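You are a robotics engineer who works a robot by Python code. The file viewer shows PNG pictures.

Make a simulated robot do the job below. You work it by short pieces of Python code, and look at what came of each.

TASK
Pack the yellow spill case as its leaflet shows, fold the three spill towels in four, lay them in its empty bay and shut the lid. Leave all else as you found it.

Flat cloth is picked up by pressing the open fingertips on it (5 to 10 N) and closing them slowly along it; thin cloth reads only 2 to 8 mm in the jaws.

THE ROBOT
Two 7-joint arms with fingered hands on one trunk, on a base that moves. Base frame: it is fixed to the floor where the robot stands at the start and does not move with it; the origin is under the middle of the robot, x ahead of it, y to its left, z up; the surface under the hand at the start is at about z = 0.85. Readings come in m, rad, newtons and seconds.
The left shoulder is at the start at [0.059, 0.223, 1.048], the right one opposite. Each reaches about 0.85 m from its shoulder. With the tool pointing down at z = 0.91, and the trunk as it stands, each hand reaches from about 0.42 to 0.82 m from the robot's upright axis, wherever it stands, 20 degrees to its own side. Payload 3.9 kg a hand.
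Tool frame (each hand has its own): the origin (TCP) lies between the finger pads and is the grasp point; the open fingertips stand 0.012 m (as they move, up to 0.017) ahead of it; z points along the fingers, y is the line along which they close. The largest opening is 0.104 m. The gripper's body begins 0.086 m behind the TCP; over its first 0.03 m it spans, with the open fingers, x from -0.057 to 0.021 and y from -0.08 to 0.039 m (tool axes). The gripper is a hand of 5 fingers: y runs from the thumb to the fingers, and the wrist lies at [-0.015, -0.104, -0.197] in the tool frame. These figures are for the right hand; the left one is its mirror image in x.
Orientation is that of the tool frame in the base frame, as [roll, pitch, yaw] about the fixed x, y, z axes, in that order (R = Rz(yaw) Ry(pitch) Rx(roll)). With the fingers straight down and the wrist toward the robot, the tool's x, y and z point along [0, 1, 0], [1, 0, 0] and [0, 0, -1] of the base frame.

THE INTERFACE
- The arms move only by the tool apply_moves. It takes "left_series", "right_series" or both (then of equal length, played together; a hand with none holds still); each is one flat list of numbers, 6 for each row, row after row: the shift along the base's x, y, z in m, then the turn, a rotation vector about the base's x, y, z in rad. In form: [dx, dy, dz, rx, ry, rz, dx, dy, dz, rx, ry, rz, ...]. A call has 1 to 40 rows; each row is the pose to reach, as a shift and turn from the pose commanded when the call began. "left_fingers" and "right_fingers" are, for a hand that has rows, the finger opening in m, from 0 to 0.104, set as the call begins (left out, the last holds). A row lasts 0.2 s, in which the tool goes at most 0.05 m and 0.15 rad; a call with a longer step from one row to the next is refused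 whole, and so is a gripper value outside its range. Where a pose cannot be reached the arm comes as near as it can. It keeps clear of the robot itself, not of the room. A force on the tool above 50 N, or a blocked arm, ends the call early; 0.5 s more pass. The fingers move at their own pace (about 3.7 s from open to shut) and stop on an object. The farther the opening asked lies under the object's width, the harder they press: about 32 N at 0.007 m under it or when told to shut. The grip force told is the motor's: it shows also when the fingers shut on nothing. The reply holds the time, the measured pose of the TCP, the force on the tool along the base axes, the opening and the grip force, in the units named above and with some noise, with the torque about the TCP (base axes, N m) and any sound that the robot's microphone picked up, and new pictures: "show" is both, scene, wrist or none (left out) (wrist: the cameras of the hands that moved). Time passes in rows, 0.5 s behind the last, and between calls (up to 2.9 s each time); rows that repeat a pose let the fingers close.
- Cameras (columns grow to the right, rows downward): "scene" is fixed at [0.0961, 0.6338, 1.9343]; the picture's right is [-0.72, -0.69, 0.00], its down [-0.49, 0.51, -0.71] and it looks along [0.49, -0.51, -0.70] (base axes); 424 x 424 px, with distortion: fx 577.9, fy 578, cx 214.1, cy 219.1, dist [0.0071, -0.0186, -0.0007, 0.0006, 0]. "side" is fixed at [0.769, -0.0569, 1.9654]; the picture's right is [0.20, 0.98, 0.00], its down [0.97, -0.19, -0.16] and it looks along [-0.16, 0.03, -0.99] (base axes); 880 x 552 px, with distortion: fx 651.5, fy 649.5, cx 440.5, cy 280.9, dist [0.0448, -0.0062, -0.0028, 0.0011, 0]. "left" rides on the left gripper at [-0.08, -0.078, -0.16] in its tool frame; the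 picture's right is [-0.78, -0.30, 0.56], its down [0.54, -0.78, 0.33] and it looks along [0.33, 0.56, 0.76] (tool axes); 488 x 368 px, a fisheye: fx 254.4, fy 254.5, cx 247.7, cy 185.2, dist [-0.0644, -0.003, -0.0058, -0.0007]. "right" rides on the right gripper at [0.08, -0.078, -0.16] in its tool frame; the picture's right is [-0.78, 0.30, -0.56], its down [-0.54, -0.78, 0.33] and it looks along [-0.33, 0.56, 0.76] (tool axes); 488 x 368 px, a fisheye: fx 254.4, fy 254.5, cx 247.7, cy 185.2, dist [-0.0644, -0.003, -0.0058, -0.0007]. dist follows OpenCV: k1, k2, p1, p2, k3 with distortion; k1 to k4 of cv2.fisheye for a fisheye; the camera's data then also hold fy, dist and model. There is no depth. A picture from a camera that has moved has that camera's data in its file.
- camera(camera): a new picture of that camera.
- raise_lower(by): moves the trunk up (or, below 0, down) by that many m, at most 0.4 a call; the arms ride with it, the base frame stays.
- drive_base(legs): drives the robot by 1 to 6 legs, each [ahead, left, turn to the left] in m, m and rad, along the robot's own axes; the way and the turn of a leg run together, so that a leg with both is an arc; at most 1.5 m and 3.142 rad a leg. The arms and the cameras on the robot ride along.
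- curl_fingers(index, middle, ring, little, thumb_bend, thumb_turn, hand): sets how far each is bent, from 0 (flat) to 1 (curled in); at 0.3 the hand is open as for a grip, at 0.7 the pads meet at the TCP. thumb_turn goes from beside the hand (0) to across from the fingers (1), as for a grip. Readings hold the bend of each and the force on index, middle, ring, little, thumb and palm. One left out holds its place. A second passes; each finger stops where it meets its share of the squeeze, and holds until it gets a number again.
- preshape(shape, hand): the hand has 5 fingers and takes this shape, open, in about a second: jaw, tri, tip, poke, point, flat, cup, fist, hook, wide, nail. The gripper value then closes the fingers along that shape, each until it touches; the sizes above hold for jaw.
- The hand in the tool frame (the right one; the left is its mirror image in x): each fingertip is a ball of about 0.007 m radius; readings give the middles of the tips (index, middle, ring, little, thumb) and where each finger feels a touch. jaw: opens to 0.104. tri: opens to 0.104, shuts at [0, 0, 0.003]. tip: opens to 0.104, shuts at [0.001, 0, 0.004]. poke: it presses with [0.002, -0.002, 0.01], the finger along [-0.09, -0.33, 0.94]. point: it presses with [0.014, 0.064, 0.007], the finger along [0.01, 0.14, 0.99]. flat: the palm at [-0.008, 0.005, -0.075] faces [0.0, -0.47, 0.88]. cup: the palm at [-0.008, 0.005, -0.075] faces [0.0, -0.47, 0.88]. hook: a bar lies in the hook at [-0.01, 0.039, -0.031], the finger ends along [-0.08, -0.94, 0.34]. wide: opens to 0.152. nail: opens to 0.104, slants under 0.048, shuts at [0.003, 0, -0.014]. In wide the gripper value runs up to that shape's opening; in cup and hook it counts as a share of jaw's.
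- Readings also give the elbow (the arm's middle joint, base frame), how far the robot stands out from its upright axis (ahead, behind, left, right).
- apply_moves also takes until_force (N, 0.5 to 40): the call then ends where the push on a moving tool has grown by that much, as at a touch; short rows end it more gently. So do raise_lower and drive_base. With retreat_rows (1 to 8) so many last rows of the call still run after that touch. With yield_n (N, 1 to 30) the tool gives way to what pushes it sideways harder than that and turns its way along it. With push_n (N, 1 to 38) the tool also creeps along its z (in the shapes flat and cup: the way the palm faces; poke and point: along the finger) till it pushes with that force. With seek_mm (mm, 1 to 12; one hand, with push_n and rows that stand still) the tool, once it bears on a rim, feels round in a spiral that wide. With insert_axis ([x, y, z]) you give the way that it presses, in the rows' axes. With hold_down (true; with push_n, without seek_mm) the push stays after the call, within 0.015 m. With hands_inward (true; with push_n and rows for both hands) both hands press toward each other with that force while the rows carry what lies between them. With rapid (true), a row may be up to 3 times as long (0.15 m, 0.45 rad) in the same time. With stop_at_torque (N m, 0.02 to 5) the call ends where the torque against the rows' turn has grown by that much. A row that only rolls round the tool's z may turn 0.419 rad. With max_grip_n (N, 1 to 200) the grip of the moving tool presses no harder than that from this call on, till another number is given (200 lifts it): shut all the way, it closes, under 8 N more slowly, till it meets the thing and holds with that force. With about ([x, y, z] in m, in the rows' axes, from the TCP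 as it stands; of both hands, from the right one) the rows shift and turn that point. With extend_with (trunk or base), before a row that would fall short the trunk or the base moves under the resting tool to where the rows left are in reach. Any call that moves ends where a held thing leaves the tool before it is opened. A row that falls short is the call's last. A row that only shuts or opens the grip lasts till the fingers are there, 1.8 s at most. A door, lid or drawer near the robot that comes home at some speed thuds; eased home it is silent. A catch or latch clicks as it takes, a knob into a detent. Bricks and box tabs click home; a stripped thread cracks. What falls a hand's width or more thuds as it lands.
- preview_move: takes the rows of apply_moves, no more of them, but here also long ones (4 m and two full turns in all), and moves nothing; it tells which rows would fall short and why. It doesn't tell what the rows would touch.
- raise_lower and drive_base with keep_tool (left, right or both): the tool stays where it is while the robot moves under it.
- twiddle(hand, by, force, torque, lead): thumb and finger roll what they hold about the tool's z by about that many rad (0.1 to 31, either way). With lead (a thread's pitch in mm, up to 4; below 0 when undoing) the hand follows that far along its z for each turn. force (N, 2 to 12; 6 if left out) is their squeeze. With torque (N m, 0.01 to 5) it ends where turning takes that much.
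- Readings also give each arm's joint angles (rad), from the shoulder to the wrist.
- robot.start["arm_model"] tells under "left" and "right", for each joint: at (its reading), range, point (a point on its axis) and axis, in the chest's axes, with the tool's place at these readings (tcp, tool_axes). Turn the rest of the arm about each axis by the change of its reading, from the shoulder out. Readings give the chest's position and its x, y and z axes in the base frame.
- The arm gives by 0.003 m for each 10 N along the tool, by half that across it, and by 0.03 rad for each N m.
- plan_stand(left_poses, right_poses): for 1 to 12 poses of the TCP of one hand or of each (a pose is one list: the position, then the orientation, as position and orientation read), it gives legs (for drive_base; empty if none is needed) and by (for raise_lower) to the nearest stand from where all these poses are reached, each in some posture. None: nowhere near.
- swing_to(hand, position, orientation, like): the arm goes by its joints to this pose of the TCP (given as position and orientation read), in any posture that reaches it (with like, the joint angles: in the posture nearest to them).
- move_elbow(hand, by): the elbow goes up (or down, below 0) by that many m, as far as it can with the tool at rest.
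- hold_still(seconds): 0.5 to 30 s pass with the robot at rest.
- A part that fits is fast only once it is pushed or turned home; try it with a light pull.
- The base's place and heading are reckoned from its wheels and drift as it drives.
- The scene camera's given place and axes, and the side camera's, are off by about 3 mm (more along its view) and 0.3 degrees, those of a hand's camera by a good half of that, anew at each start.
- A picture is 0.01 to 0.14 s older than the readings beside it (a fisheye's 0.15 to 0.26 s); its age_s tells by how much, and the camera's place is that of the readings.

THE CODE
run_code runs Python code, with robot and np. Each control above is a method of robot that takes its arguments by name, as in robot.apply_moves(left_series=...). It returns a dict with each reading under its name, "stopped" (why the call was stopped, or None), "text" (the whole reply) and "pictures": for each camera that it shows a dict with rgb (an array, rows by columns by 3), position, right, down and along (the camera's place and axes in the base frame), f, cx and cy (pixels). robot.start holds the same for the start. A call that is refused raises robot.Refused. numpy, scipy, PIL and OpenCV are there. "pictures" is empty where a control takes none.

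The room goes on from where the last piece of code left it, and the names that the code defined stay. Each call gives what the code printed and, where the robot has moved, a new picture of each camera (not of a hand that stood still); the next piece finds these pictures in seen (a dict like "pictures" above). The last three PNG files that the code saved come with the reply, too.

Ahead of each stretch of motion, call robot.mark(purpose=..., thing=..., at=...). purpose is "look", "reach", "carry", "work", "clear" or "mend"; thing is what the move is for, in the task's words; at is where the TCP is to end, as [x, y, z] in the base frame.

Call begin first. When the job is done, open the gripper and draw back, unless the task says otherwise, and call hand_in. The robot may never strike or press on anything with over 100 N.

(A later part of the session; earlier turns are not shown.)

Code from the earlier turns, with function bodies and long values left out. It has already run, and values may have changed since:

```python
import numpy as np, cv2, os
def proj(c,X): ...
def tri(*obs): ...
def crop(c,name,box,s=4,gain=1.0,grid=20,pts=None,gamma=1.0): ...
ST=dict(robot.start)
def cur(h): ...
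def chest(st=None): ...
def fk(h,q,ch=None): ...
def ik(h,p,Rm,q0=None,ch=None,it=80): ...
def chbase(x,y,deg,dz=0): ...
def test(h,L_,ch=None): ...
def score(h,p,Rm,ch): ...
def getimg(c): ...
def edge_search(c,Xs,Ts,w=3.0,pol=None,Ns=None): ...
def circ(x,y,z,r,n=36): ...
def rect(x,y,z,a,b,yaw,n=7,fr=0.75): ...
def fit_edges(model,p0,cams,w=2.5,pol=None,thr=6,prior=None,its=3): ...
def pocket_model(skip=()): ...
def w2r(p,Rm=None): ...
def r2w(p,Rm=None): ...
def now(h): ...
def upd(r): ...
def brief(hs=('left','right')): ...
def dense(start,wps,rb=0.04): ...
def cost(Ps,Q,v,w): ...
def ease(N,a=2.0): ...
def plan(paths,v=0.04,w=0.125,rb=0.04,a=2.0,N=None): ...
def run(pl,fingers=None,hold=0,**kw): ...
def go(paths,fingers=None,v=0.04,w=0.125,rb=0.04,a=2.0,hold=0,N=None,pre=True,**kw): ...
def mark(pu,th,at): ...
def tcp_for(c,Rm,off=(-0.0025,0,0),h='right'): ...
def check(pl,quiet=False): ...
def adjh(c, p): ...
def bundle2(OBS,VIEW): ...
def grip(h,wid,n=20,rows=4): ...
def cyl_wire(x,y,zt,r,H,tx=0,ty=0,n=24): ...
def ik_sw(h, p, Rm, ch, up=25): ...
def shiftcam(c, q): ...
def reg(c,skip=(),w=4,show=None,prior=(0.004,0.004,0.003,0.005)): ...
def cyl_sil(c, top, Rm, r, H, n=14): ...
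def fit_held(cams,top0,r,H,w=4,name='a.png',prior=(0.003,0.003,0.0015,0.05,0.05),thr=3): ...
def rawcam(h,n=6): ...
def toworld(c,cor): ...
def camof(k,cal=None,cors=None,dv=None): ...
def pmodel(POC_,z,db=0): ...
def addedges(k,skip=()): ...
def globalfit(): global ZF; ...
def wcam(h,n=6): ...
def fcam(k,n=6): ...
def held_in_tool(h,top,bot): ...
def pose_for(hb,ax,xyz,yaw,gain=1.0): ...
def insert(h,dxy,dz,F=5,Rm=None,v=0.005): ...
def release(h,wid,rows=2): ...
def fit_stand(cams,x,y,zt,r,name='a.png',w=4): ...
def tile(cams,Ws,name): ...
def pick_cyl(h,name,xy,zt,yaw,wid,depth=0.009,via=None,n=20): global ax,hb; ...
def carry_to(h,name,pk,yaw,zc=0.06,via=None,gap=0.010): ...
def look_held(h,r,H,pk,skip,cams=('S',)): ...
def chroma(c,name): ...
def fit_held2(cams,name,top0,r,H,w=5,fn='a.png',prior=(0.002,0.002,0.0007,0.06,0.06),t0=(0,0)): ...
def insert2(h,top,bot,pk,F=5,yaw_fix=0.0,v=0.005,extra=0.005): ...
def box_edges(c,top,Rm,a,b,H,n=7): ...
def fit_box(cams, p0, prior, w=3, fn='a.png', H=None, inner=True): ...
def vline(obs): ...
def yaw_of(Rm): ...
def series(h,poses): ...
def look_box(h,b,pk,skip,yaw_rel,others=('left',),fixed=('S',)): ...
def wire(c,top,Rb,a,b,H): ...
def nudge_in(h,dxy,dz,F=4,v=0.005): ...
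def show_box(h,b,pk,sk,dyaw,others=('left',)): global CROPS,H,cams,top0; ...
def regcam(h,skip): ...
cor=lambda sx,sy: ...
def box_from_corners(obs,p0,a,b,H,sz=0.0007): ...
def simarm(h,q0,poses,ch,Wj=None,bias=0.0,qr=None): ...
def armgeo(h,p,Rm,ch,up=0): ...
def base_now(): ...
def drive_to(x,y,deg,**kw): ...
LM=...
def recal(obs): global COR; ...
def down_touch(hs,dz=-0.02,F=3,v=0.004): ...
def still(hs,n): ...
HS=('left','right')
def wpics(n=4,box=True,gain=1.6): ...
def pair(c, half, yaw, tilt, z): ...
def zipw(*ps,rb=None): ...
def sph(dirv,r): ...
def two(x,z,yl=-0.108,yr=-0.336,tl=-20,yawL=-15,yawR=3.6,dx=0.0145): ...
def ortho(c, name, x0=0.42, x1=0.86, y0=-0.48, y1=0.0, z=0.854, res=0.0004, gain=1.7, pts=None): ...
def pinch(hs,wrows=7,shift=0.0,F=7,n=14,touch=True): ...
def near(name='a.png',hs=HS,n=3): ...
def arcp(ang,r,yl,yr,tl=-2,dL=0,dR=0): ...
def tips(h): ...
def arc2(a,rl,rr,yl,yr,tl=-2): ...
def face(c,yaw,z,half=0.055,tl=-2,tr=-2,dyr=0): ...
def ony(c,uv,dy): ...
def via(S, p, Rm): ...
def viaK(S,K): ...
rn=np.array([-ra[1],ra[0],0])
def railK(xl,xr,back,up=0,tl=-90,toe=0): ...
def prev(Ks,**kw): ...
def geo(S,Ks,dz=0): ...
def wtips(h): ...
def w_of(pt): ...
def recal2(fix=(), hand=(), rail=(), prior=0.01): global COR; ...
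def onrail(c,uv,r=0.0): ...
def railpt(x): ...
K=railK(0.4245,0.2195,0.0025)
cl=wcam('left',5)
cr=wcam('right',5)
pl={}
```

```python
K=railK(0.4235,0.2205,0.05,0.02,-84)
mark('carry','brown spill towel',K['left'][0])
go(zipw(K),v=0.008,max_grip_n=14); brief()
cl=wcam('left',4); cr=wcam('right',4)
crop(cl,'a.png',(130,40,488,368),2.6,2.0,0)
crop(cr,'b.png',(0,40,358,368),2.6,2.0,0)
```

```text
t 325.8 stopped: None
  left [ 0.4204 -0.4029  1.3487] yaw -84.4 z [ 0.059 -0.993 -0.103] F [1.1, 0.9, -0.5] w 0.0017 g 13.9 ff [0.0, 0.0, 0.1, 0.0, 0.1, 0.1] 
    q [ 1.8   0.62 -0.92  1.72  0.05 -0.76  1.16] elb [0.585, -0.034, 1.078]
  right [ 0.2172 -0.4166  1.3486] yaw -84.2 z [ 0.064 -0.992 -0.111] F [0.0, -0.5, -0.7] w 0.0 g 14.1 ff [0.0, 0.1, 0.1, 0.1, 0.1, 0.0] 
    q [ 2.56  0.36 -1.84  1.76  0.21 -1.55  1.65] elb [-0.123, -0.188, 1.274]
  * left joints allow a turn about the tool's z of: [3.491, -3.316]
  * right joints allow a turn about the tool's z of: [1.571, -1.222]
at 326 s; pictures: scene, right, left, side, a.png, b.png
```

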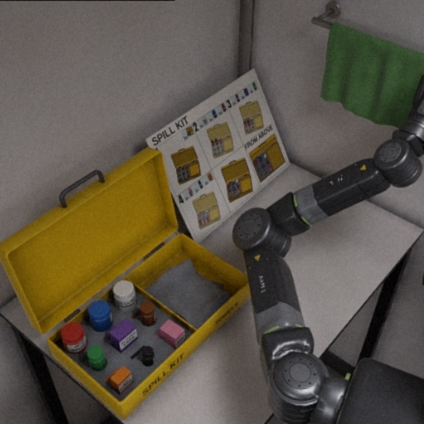

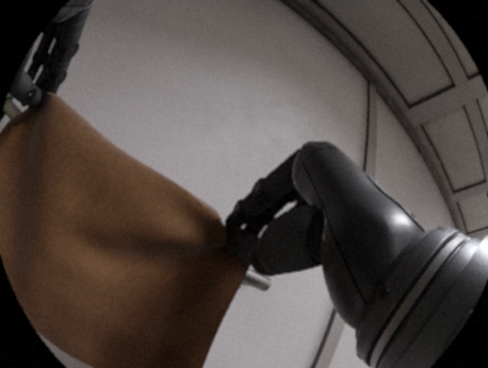

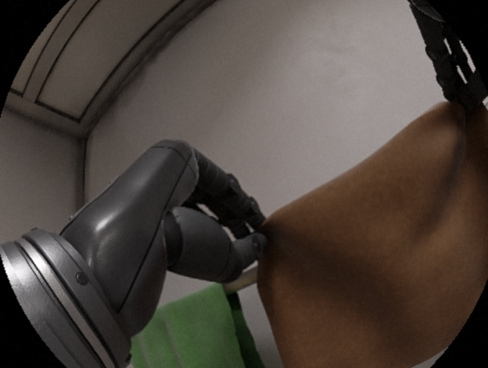

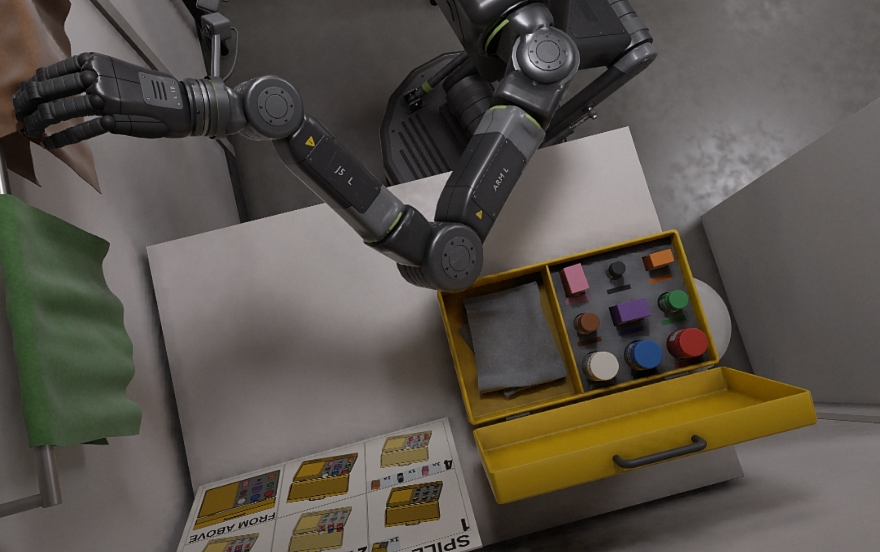

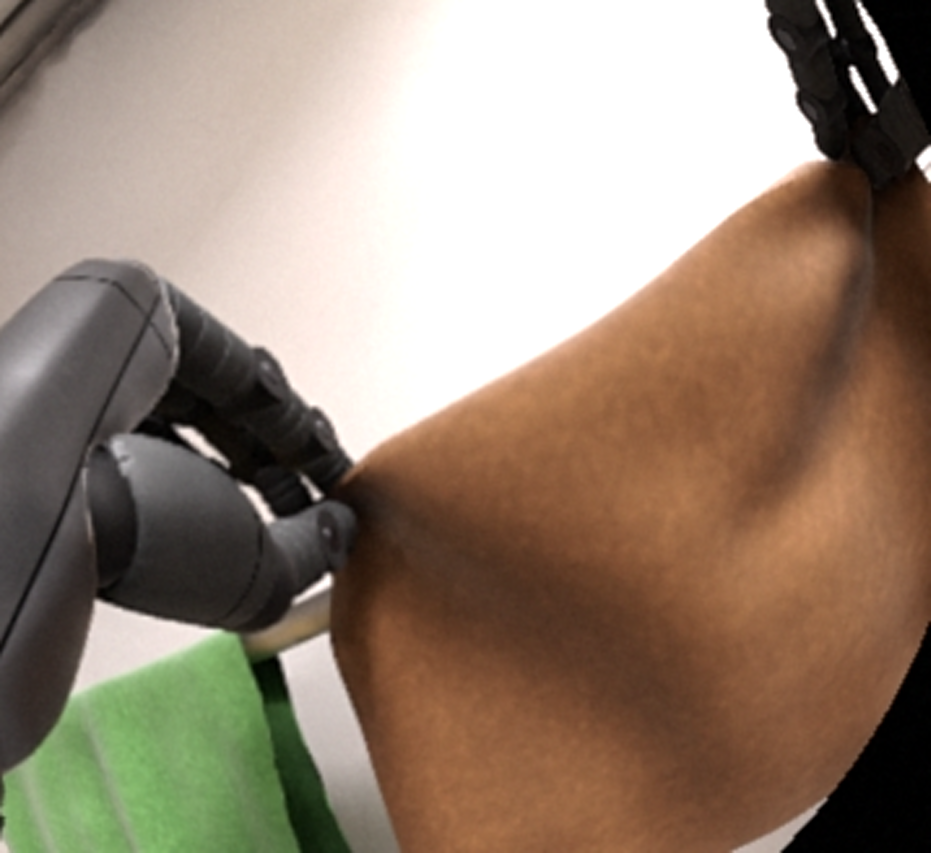

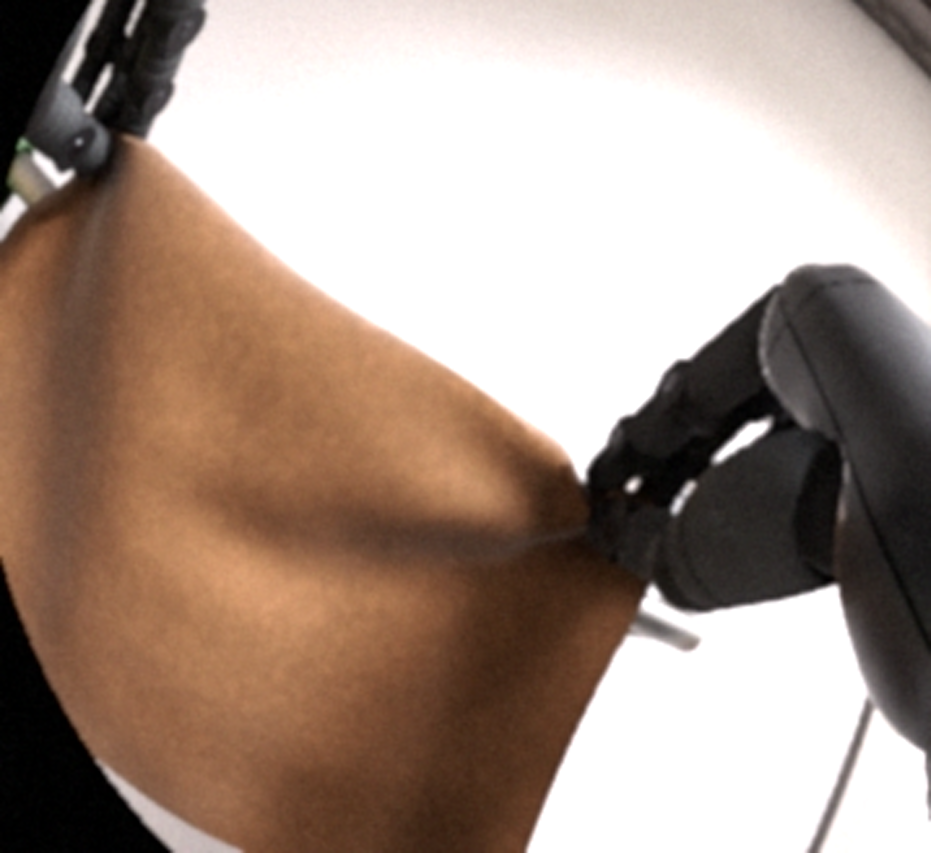

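```python
Ks=[railK(0.423,0.219,0.12,0.045,-75),pair((0.30,-0.275),0.103,-84,-62,1.37),pair((0.262,-0.285),0.1035,-77,-42,1.29),pair((0.238,-0.295),0.104,-71,-25,1.20)]
SN=(*base_now()[:2],np.degrees(base_now()[2])); geo(SN,Ks)
pl=plan(zipw(*Ks),v=0.022,w=0.1); ok=check(pl)
if ok:
    mark('carry','brown spill towel',Ks[-1]['left'][0])
    run(pl); brief()
    cl=wcam('left',4); cr=wcam('right',4)
    crop(cl,'a.png',(130,40,488,368),2.6,2.0,0)
    crop(cr,'b.png',(0,40,358,368),2.6,2.0,0)
```

```text
l d=0.414 E=[0.61 0.08 1.2 ] bend=43 | r d=0.425 E=[-0.07 -0.25  1.2 ] bend=99 |
 l d=0.396 E=[0.6  0.12 1.23] bend=58 | r d=0.422 E=[-0.05 -0.23  1.22] bend=113 |
 l d=0.397 E=[0.58 0.05 1.22] bend=87 | r d=0.400 E=[-0.14 -0.23  1.22] bend=108 |
 l d=0.396 E=[ 0.55 -0.    1.21] bend=102 | r d=0.388 E=[-0.2  -0.22  1.21] bend=96 |
preview 17 rows: ['every row is in reach']
t 331.1 stopped: None
  left [ 0.3365 -0.2606  1.1997] yaw -71.3 z [ 0.139 -0.4   -0.906] F [-0.2, 0.3, -0.3] w 0.0017 g 13.8 ff [0.0, 0.0, 0.1, 0.1, 0.0, 0.1] 
    q [ 2.34  0.55 -1.24  1.93  1.2  -1.78  1.27] elb [0.553, -0.002, 1.218]
  right [ 0.1399 -0.3287  1.2004] yaw -71.3 z [ 0.14  -0.397 -0.907] F [-0.1, -0.4, -0.3] w 0.0 g 14.4 ff [0.0, 0.0, 0.0, 0.0, 0.0, 0.1] 
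    q [ 2.47  0.69 -1.4   1.96  1.3  -1.6   1.23] elb [-0.221, -0.194, 1.229]
  * left joints allow a turn about the tool's z of: [2.967, -2.269]
  * right joints allow a turn about the tool's z of: [2.443, -3.142]
at 332 s; pictures: scene, right, left, side, a.png, b.png
```

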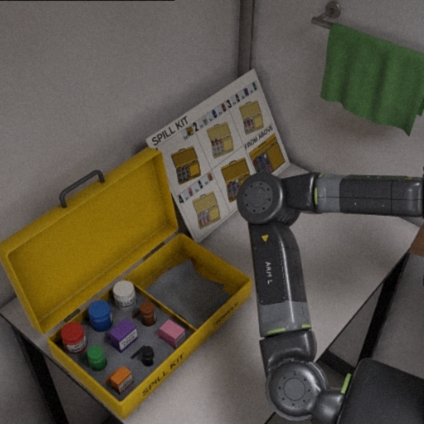

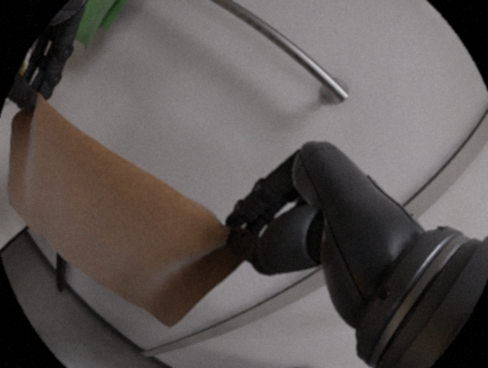

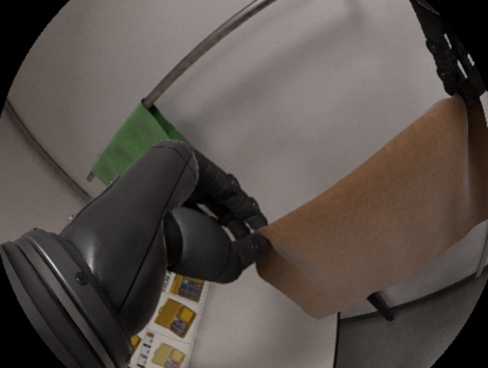

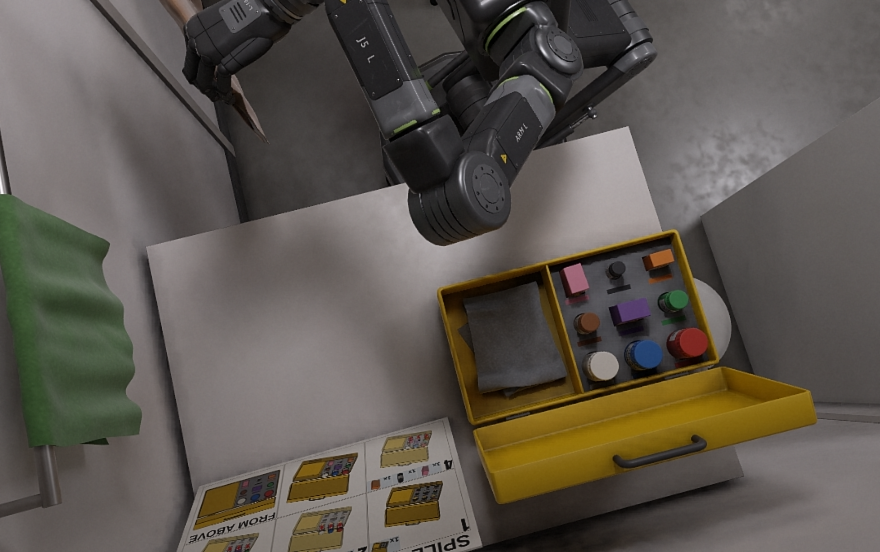

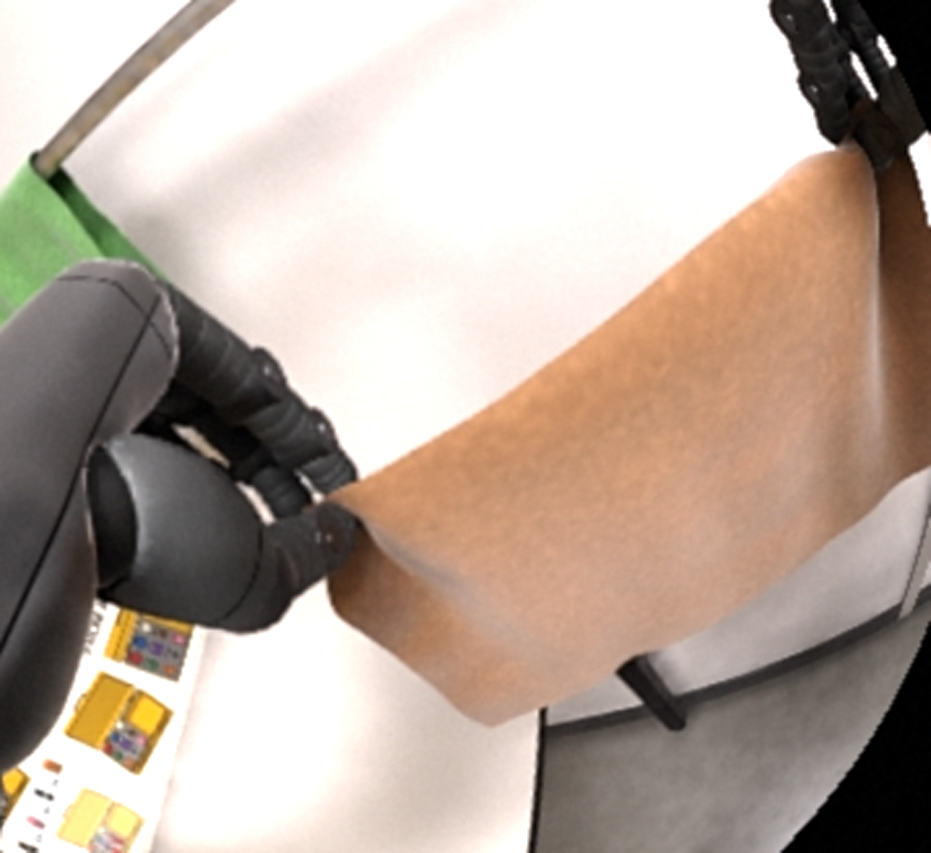

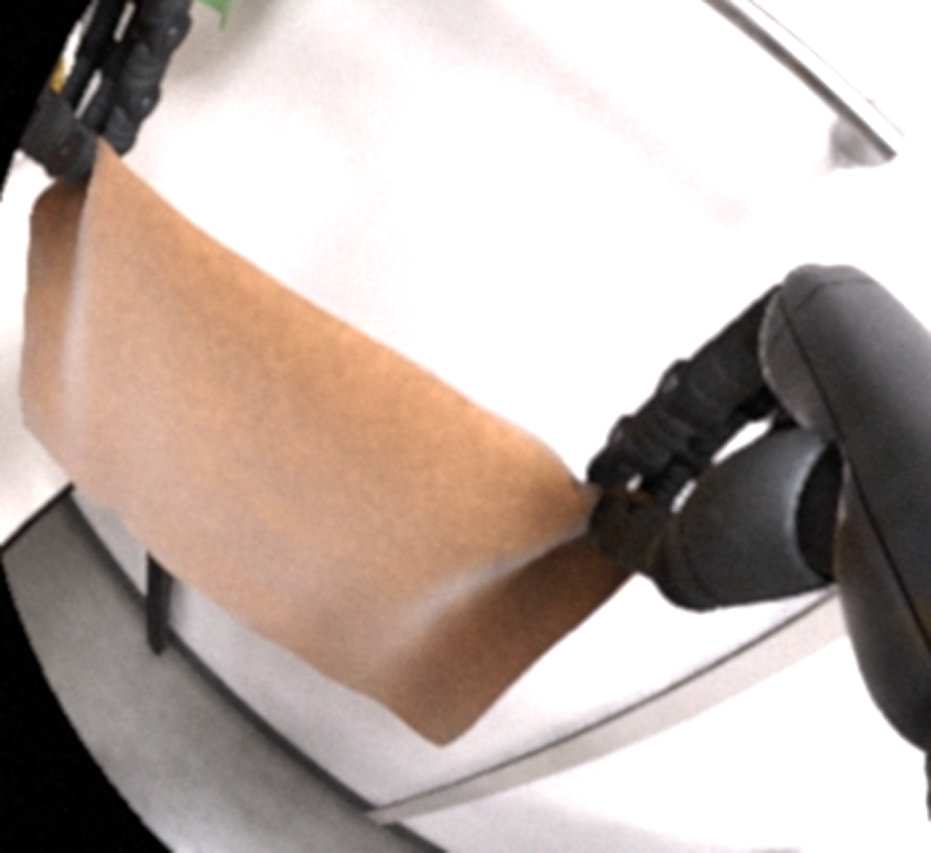

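```python
S0=(0.124,0.11,-21)
mark('carry','brown spill towel',[0.585,-0.015,1.2])
drive_to(*S0); brief()
cl=wcam('left',6); cr=wcam('right',6); cD=fcam('D',6); cS=fcam('S',6)
print(LM)
L=np.array(list(LM.values()))
crop(cl,'a.png',(0,0,488,368),2.6,1.8,20,pts=proj(cl,L))
crop(cr,'b.png',(0,0,488,368),2.6,1.8,20,pts=proj(cr,L))
```

```text
base [ 0.1235  0.1096 -0.3492] -20.004936481369104
t 334.9 stopped: None
  left [0.6058 0.0291 1.2002] yaw -19.3 z [ 0.402 -0.137 -0.905] F [-0.3, 0.1, -0.6] w 0.0017 g 14.3 ff [0.0, 0.0, 0.0, 0.0, 0.0, 0.1] 
    q [ 2.34  0.55 -1.24  1.93  1.2  -1.78  1.27] elb [0.5369, 0.358, 1.218]
  right [ 0.5384 -0.1673  1.2008] yaw -19.3 z [ 0.404 -0.139 -0.904] F [0.2, -0.5, -0.3] w 0.0 g 14.0 ff [0.0, 0.1, 0.0, 0.1, 0.1, 0.1] 
    q [ 2.47  0.69 -1.4   1.96  1.29 -1.6   1.24] elb [0.211, -0.369, 1.229]
{'rimFL': array([0.5904, 0.364 , 0.9155]), 'rimBL': array([0.8108, 0.3782, 0.9126]), 'rimFR': array([ 0.6172, -0.0357,  0.9133]), 'rimBR': array([ 0.8339, -0.0229,  0.9129]), 'divF': array([0.6067, 0.1452, 0.9131]), 'leafBL': array([ 0.8213, -0.0563,  0.853 ]), 'leafTL': array([ 0.9675, -0.0425,  1.1152]), 'leafTR': array([ 0.9933, -0.4568,  1.1186]), 'tabFR': array([ 0.4311, -0.5118,  0.85  ]), 'tabFL': array([0.3767, 0.3638, 0.85  ])}
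at 335 s; pictures: scene, right, left, side, a.png, b.png
```

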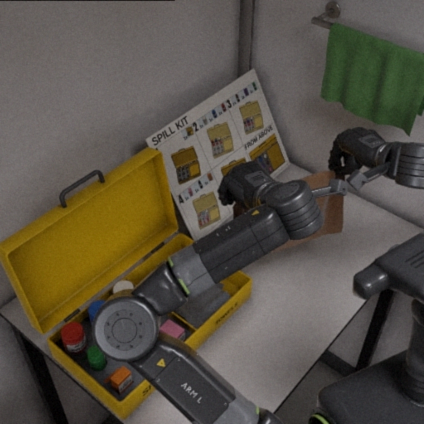

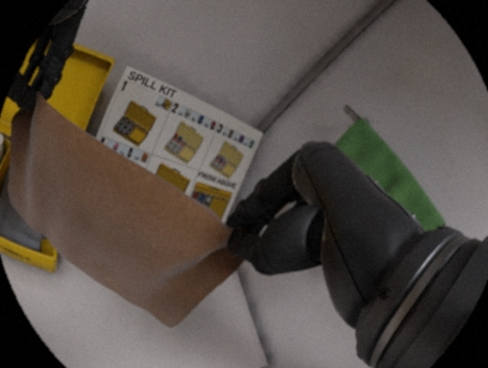

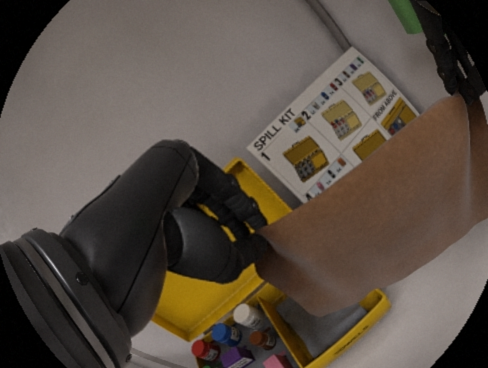

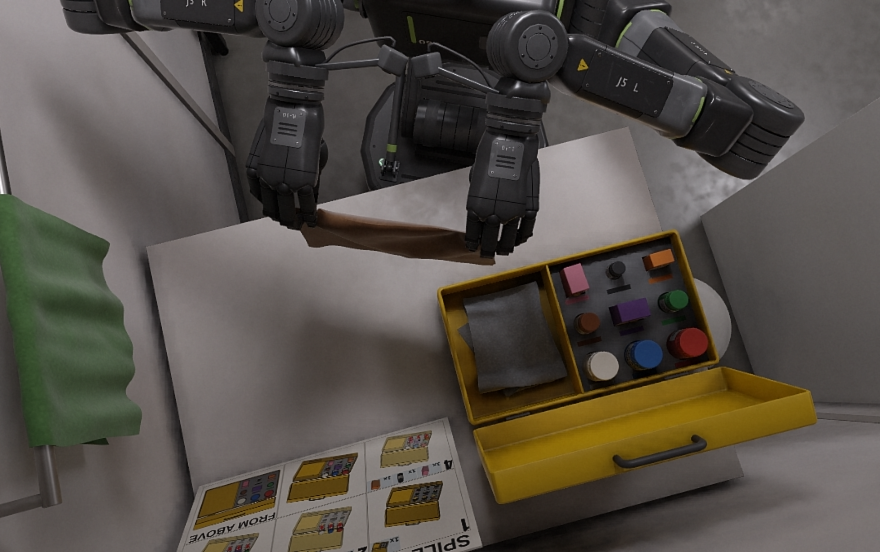

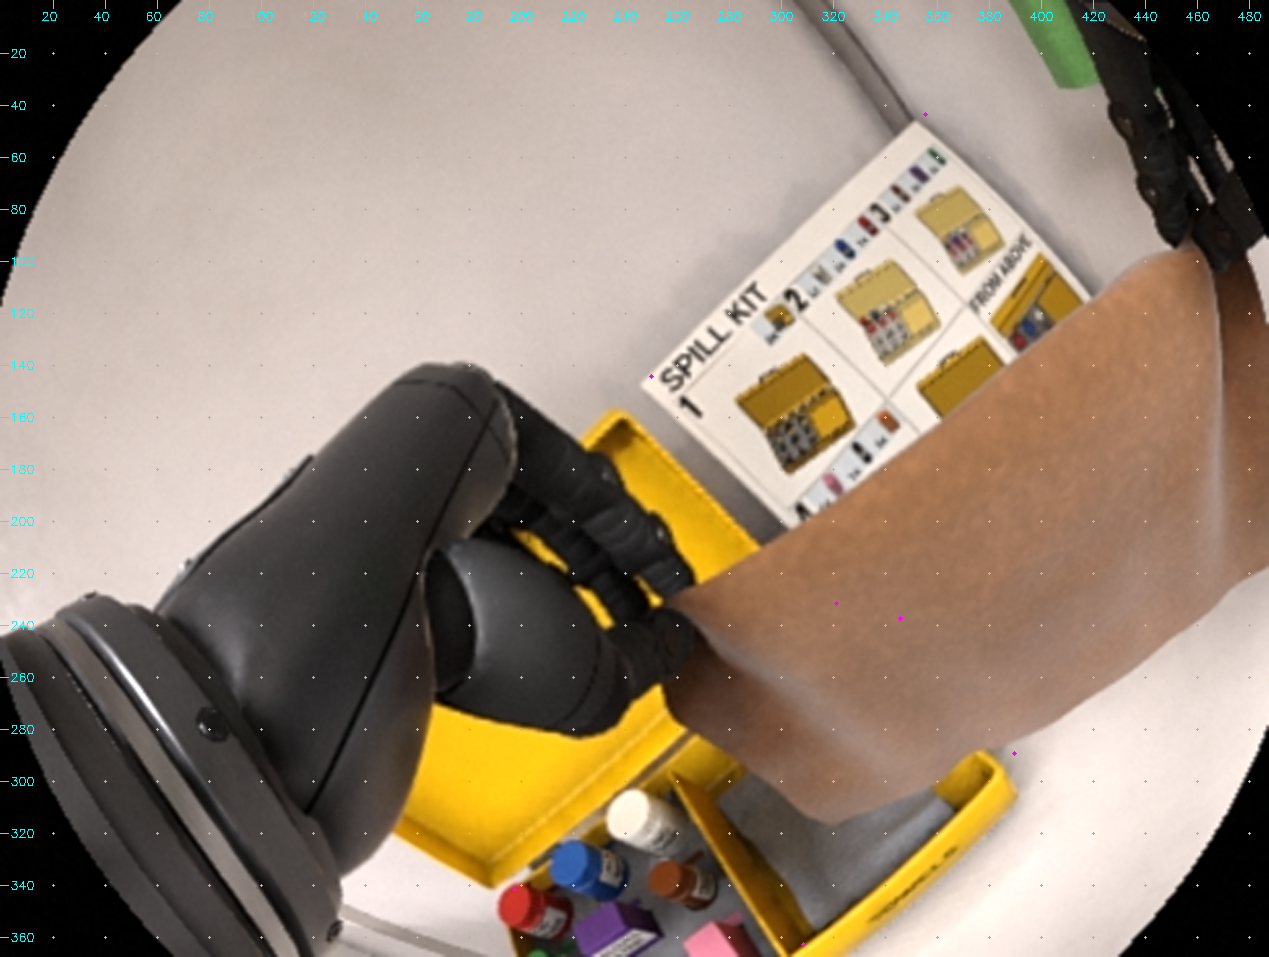

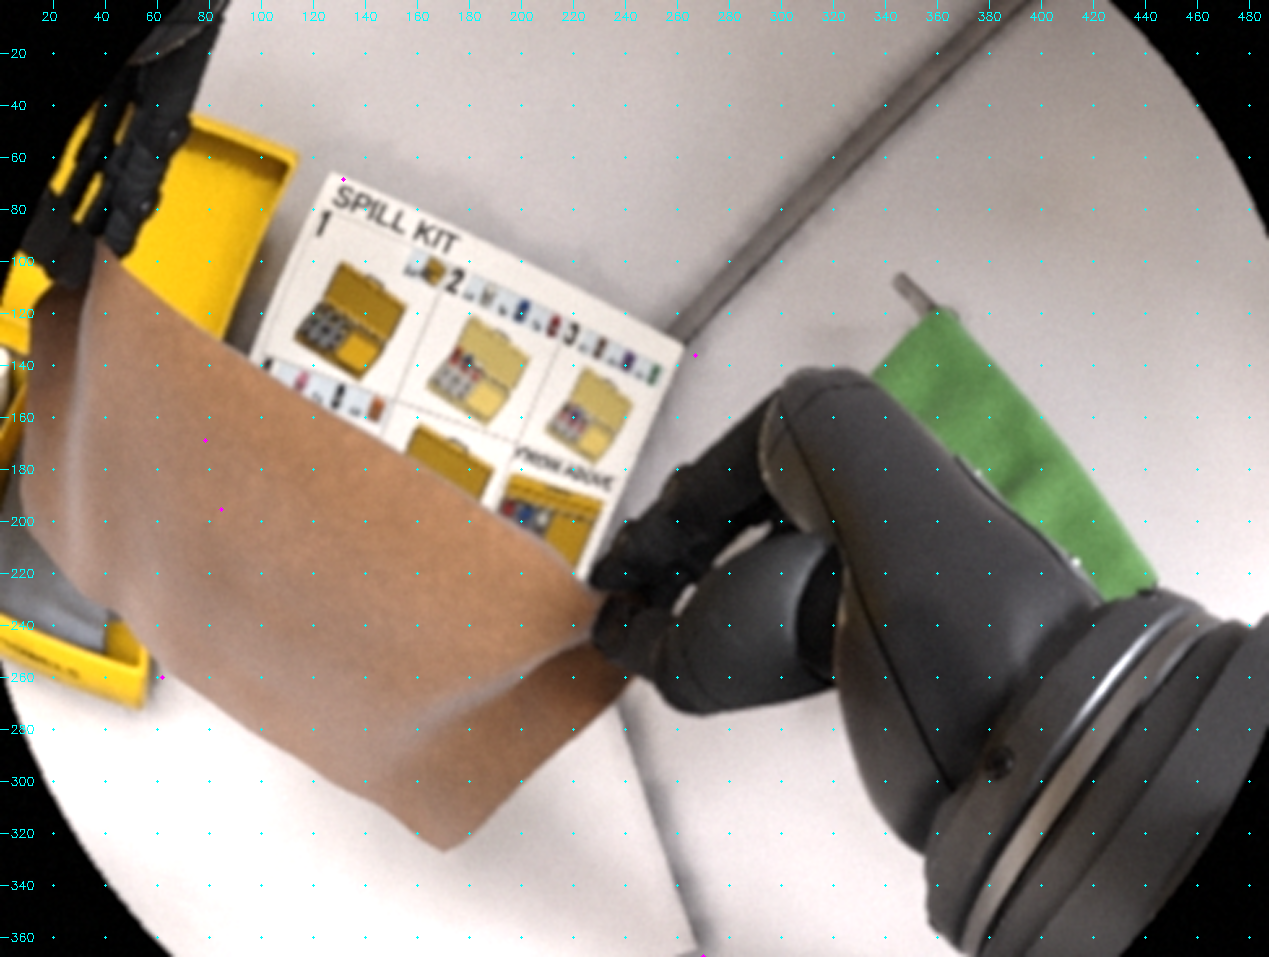

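```python
recal2(hand=[(cl,np.array((245.5,147.5)),LM['leafTL']),(cl,np.array((352,46)),LM['leafTR']),(cr,np.array((126.5,65.5)),LM['leafTL']),(cr,np.array((262.5,132)),LM['leafTR']),(cr,np.array((269.5,365)),LM['tabFR']),(cr,np.array((346,106)),railpt(0.8042))],prior=0.004)
cl=wcam('left',6); cr=wcam('right',6)
ortho(cD,'a.png',0.56,0.90,-0.1,0.42,z=0.913,res=0.0005)
P=np.r_[wtips('left'),wtips('right'),[cl['position'],cr['position']]]
crop(cD,'b.png',(230,30,560,290),4,1.8,0,pts=proj(cD,P))
crop(cS,'c.png',(200,110,424,290),5,1.8,0,pts=proj(cS,P))
brief()
```

```text
shift [ 0.0005 -0.0001 -0.0152] res [ 0.1  0.5 -1.  -0.4  0.2  0.2  0.4  0.5 -1.7 -0.4 -0.4  2.6  0.1 -0.  -0.8]
COR [-0.0021  0.0028 -0.0077] base [0.1241 0.1095] -20.874565088556274
t 334.9 stopped: None
  left [0.6051 0.0217 1.2002] yaw -20.1 z [ 0.4   -0.143 -0.905] F [-0.3, 0.1, -0.6] w 0.0017 g 14.3 ff [0.0, 0.0, 0.0, 0.0, 0.0, 0.1] 
    q [ 2.34  0.55 -1.24  1.93  1.2  -1.78  1.27] elb [0.5369, 0.358, 1.218]
  right [ 0.5347 -0.1736  1.2008] yaw -20.2 z [ 0.402 -0.145 -0.904] F [0.2, -0.5, -0.3] w 0.0 g 14.0 ff [0.0, 0.1, 0.0, 0.1, 0.1, 0.1] 
    q [ 2.47  0.69 -1.4   1.96  1.29 -1.6   1.24] elb [0.211, -0.369, 1.229]
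at 335 s; pictures: a.png, b.png, c.png
```

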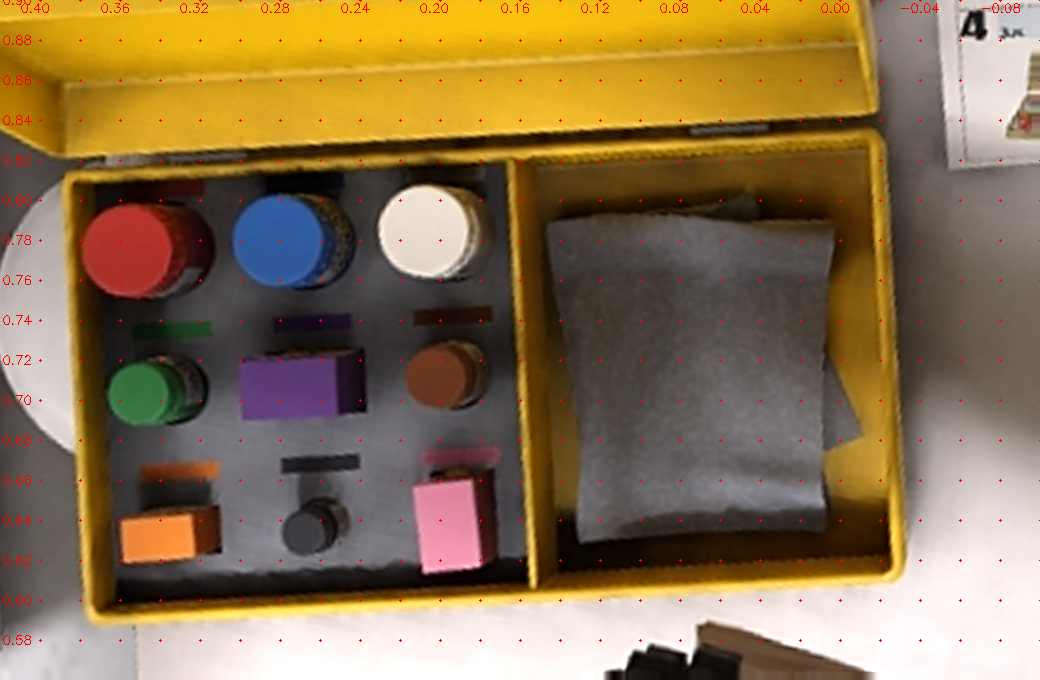

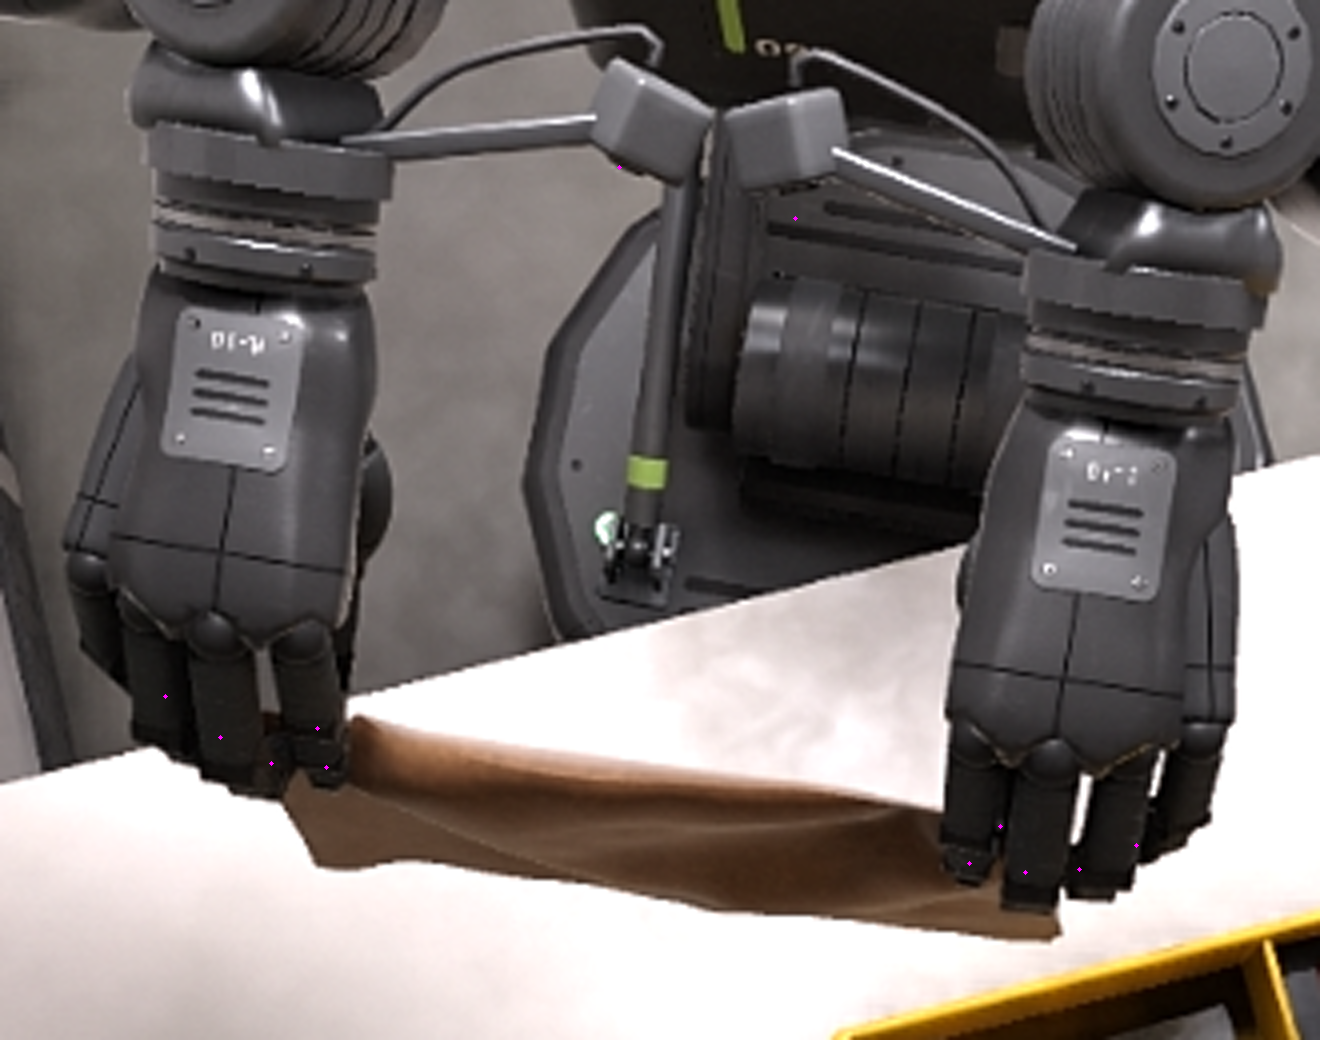

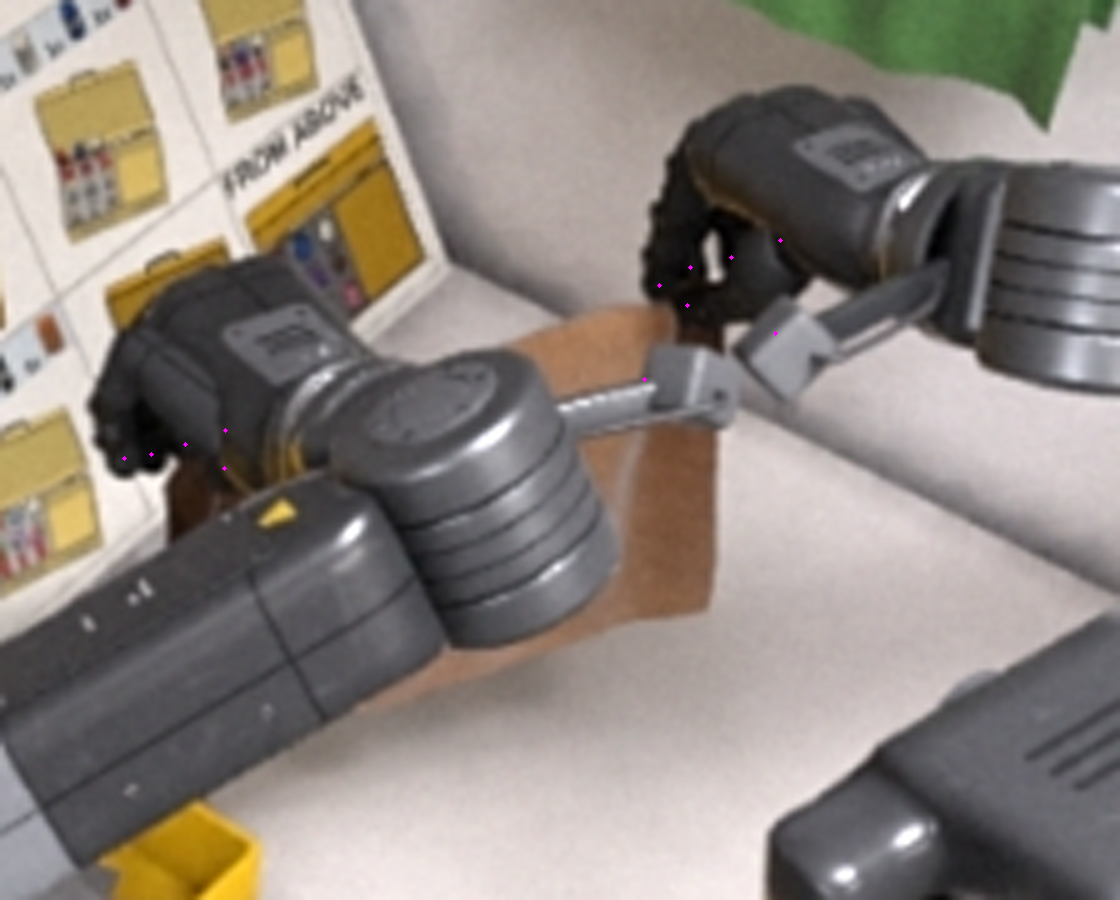

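```python
LM.update({'rimFR':np.array([0.615,-0.030,0.913]),'rimBR':np.array([0.833,-0.018,0.913]),'rimFL':np.array([0.591,0.372,0.9145]),'rimBL':np.array([0.811,0.385,0.913]),'divF':np.array([0.607,0.153,0.913])})
print(tri((cr,(170.5,327)),(cS,(341.1,231.5))))
print(tri((cr,(170.5,327)),(cD,(309.5,245.7))))
print(tri((cl,(320,316)),(cD,(494,264))))
print(tri((cl,(320,316)),(cr,(8,190))))
crop(cD,'a.png',(290,195,510,280),6,2.5,10)
```

```text
(array([ 0.5001, -0.1874,  1.0318]), [0.0007, 0.0007])
(array([ 0.5152, -0.214 ,  0.9748]), [0.0007, 0.0007])
(array([0.6089, 0.0534, 1.0288]), [0.0025, 0.0025])
(array([0.5642, 0.0315, 1.1149]), [0.0037, 0.0037])
at 335 s; pictures: a.png
```

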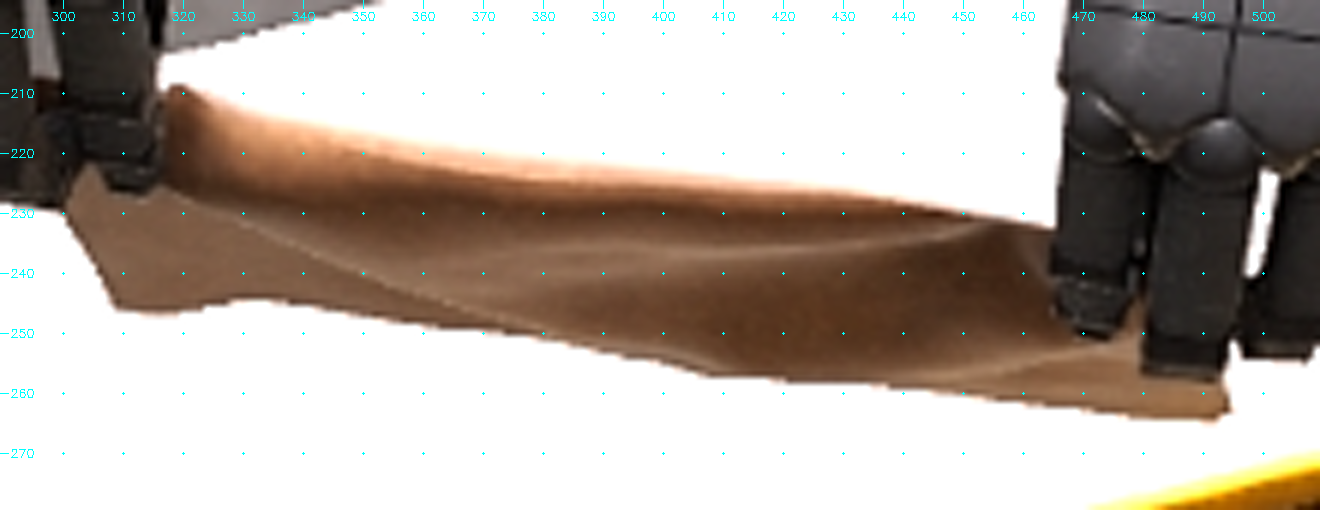

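```python
def layK(x,z,tl,yaw=-10,half=0.104): return pair((x,-0.228+np.tan(np.radians(yaw))*(x-0.722)),half,yaw,tl,z)
Ks=[pair((0.51,-0.155),0.104,-13,-24,1.12),layK(0.487,1.05,-22),layK(0.515,1.022,-20),layK(0.565,0.995,-16),layK(0.64,0.942,-9),layK(0.722,0.879,-2)]
geo(S0,Ks)
pl=plan(zipw(*Ks,rb=0.025),v=0.018,w=0.1); ok=check(pl)
if ok:
    mark('work','brown spill towel',Ks[-1]['left'][0])
    run(pl); brief()
    cl=wcam('left',5); cr=wcam('right',5)
    ortho(cl,'a.png',0.48,0.80,-0.42,-0.0,res=0.0004)
    ortho(cr,'b.png',0.48,0.80,-0.42,-0.0,res=0.0004)
    ortho(fcam('S',4),'c.png',0.48,0.80,-0.42,-0.0,res=0.0004)
```

```text
l d=0.380 E=[0.56 0.22 1.16] bend=123 | r d=0.319 E=[ 0.09 -0.42  1.17] bend=70 |
 l d=0.377 E=[0.55 0.17 1.13] bend=126 | r d=0.292 E=[ 0.05 -0.43  1.13] bend=58 |
 l d=0.383 E=[0.56 0.19 1.12] bend=120 | r d=0.308 E=[ 0.08 -0.44  1.12] bend=59 |
 l d=0.409 E=[0.57 0.21 1.11] bend=109 | r d=0.356 E=[ 0.13 -0.44  1.11] bend=59 |
 l d=0.464 E=[0.58 0.22 1.09] bend=94 | r d=0.438 E=[ 0.21 -0.42  1.09] bend=58 |
 l d=0.541 E=[0.57 0.21 1.06] bend=79 | r d=0.535 E=[ 0.29 -0.38  1.06] bend=56 |
preview 30 rows: ['every row is in reach']
t 342.5 stopped: None
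  left [ 0.7401 -0.1264  0.8781] yaw -10.0 z [ 0.034 -0.006 -0.999] F [-0.4, -0.2, -0.3] w 0.0017 g 14.2 ff [0.0, 0.1, 0.0, 0.0, 0.0, 0.0] 
    q [ 1.96  0.13 -1.84  1.24  1.17 -1.25  1.42] elb [0.569, 0.203, 1.115]
  right [ 0.704  -0.3314  0.8785] yaw -9.9 z [ 0.034 -0.006 -0.999] F [0.0, -0.4, -0.1] w 0.0 g 14.0 ff [0.0, 0.1, 0.1, 0.1, 0.1, 0.0] 
    q [ 1.83  0.65 -1.64  1.28  1.31 -0.97  0.55] elb [0.287, -0.386, 1.072]
  * left joints allow a turn about the tool's z of: [1.745, -1.047]
  * right joints allow a turn about the tool's z of: [1.745, -1.047]
at 342 s; pictures: scene, right, left, side, a.png, b.png, c.png
```

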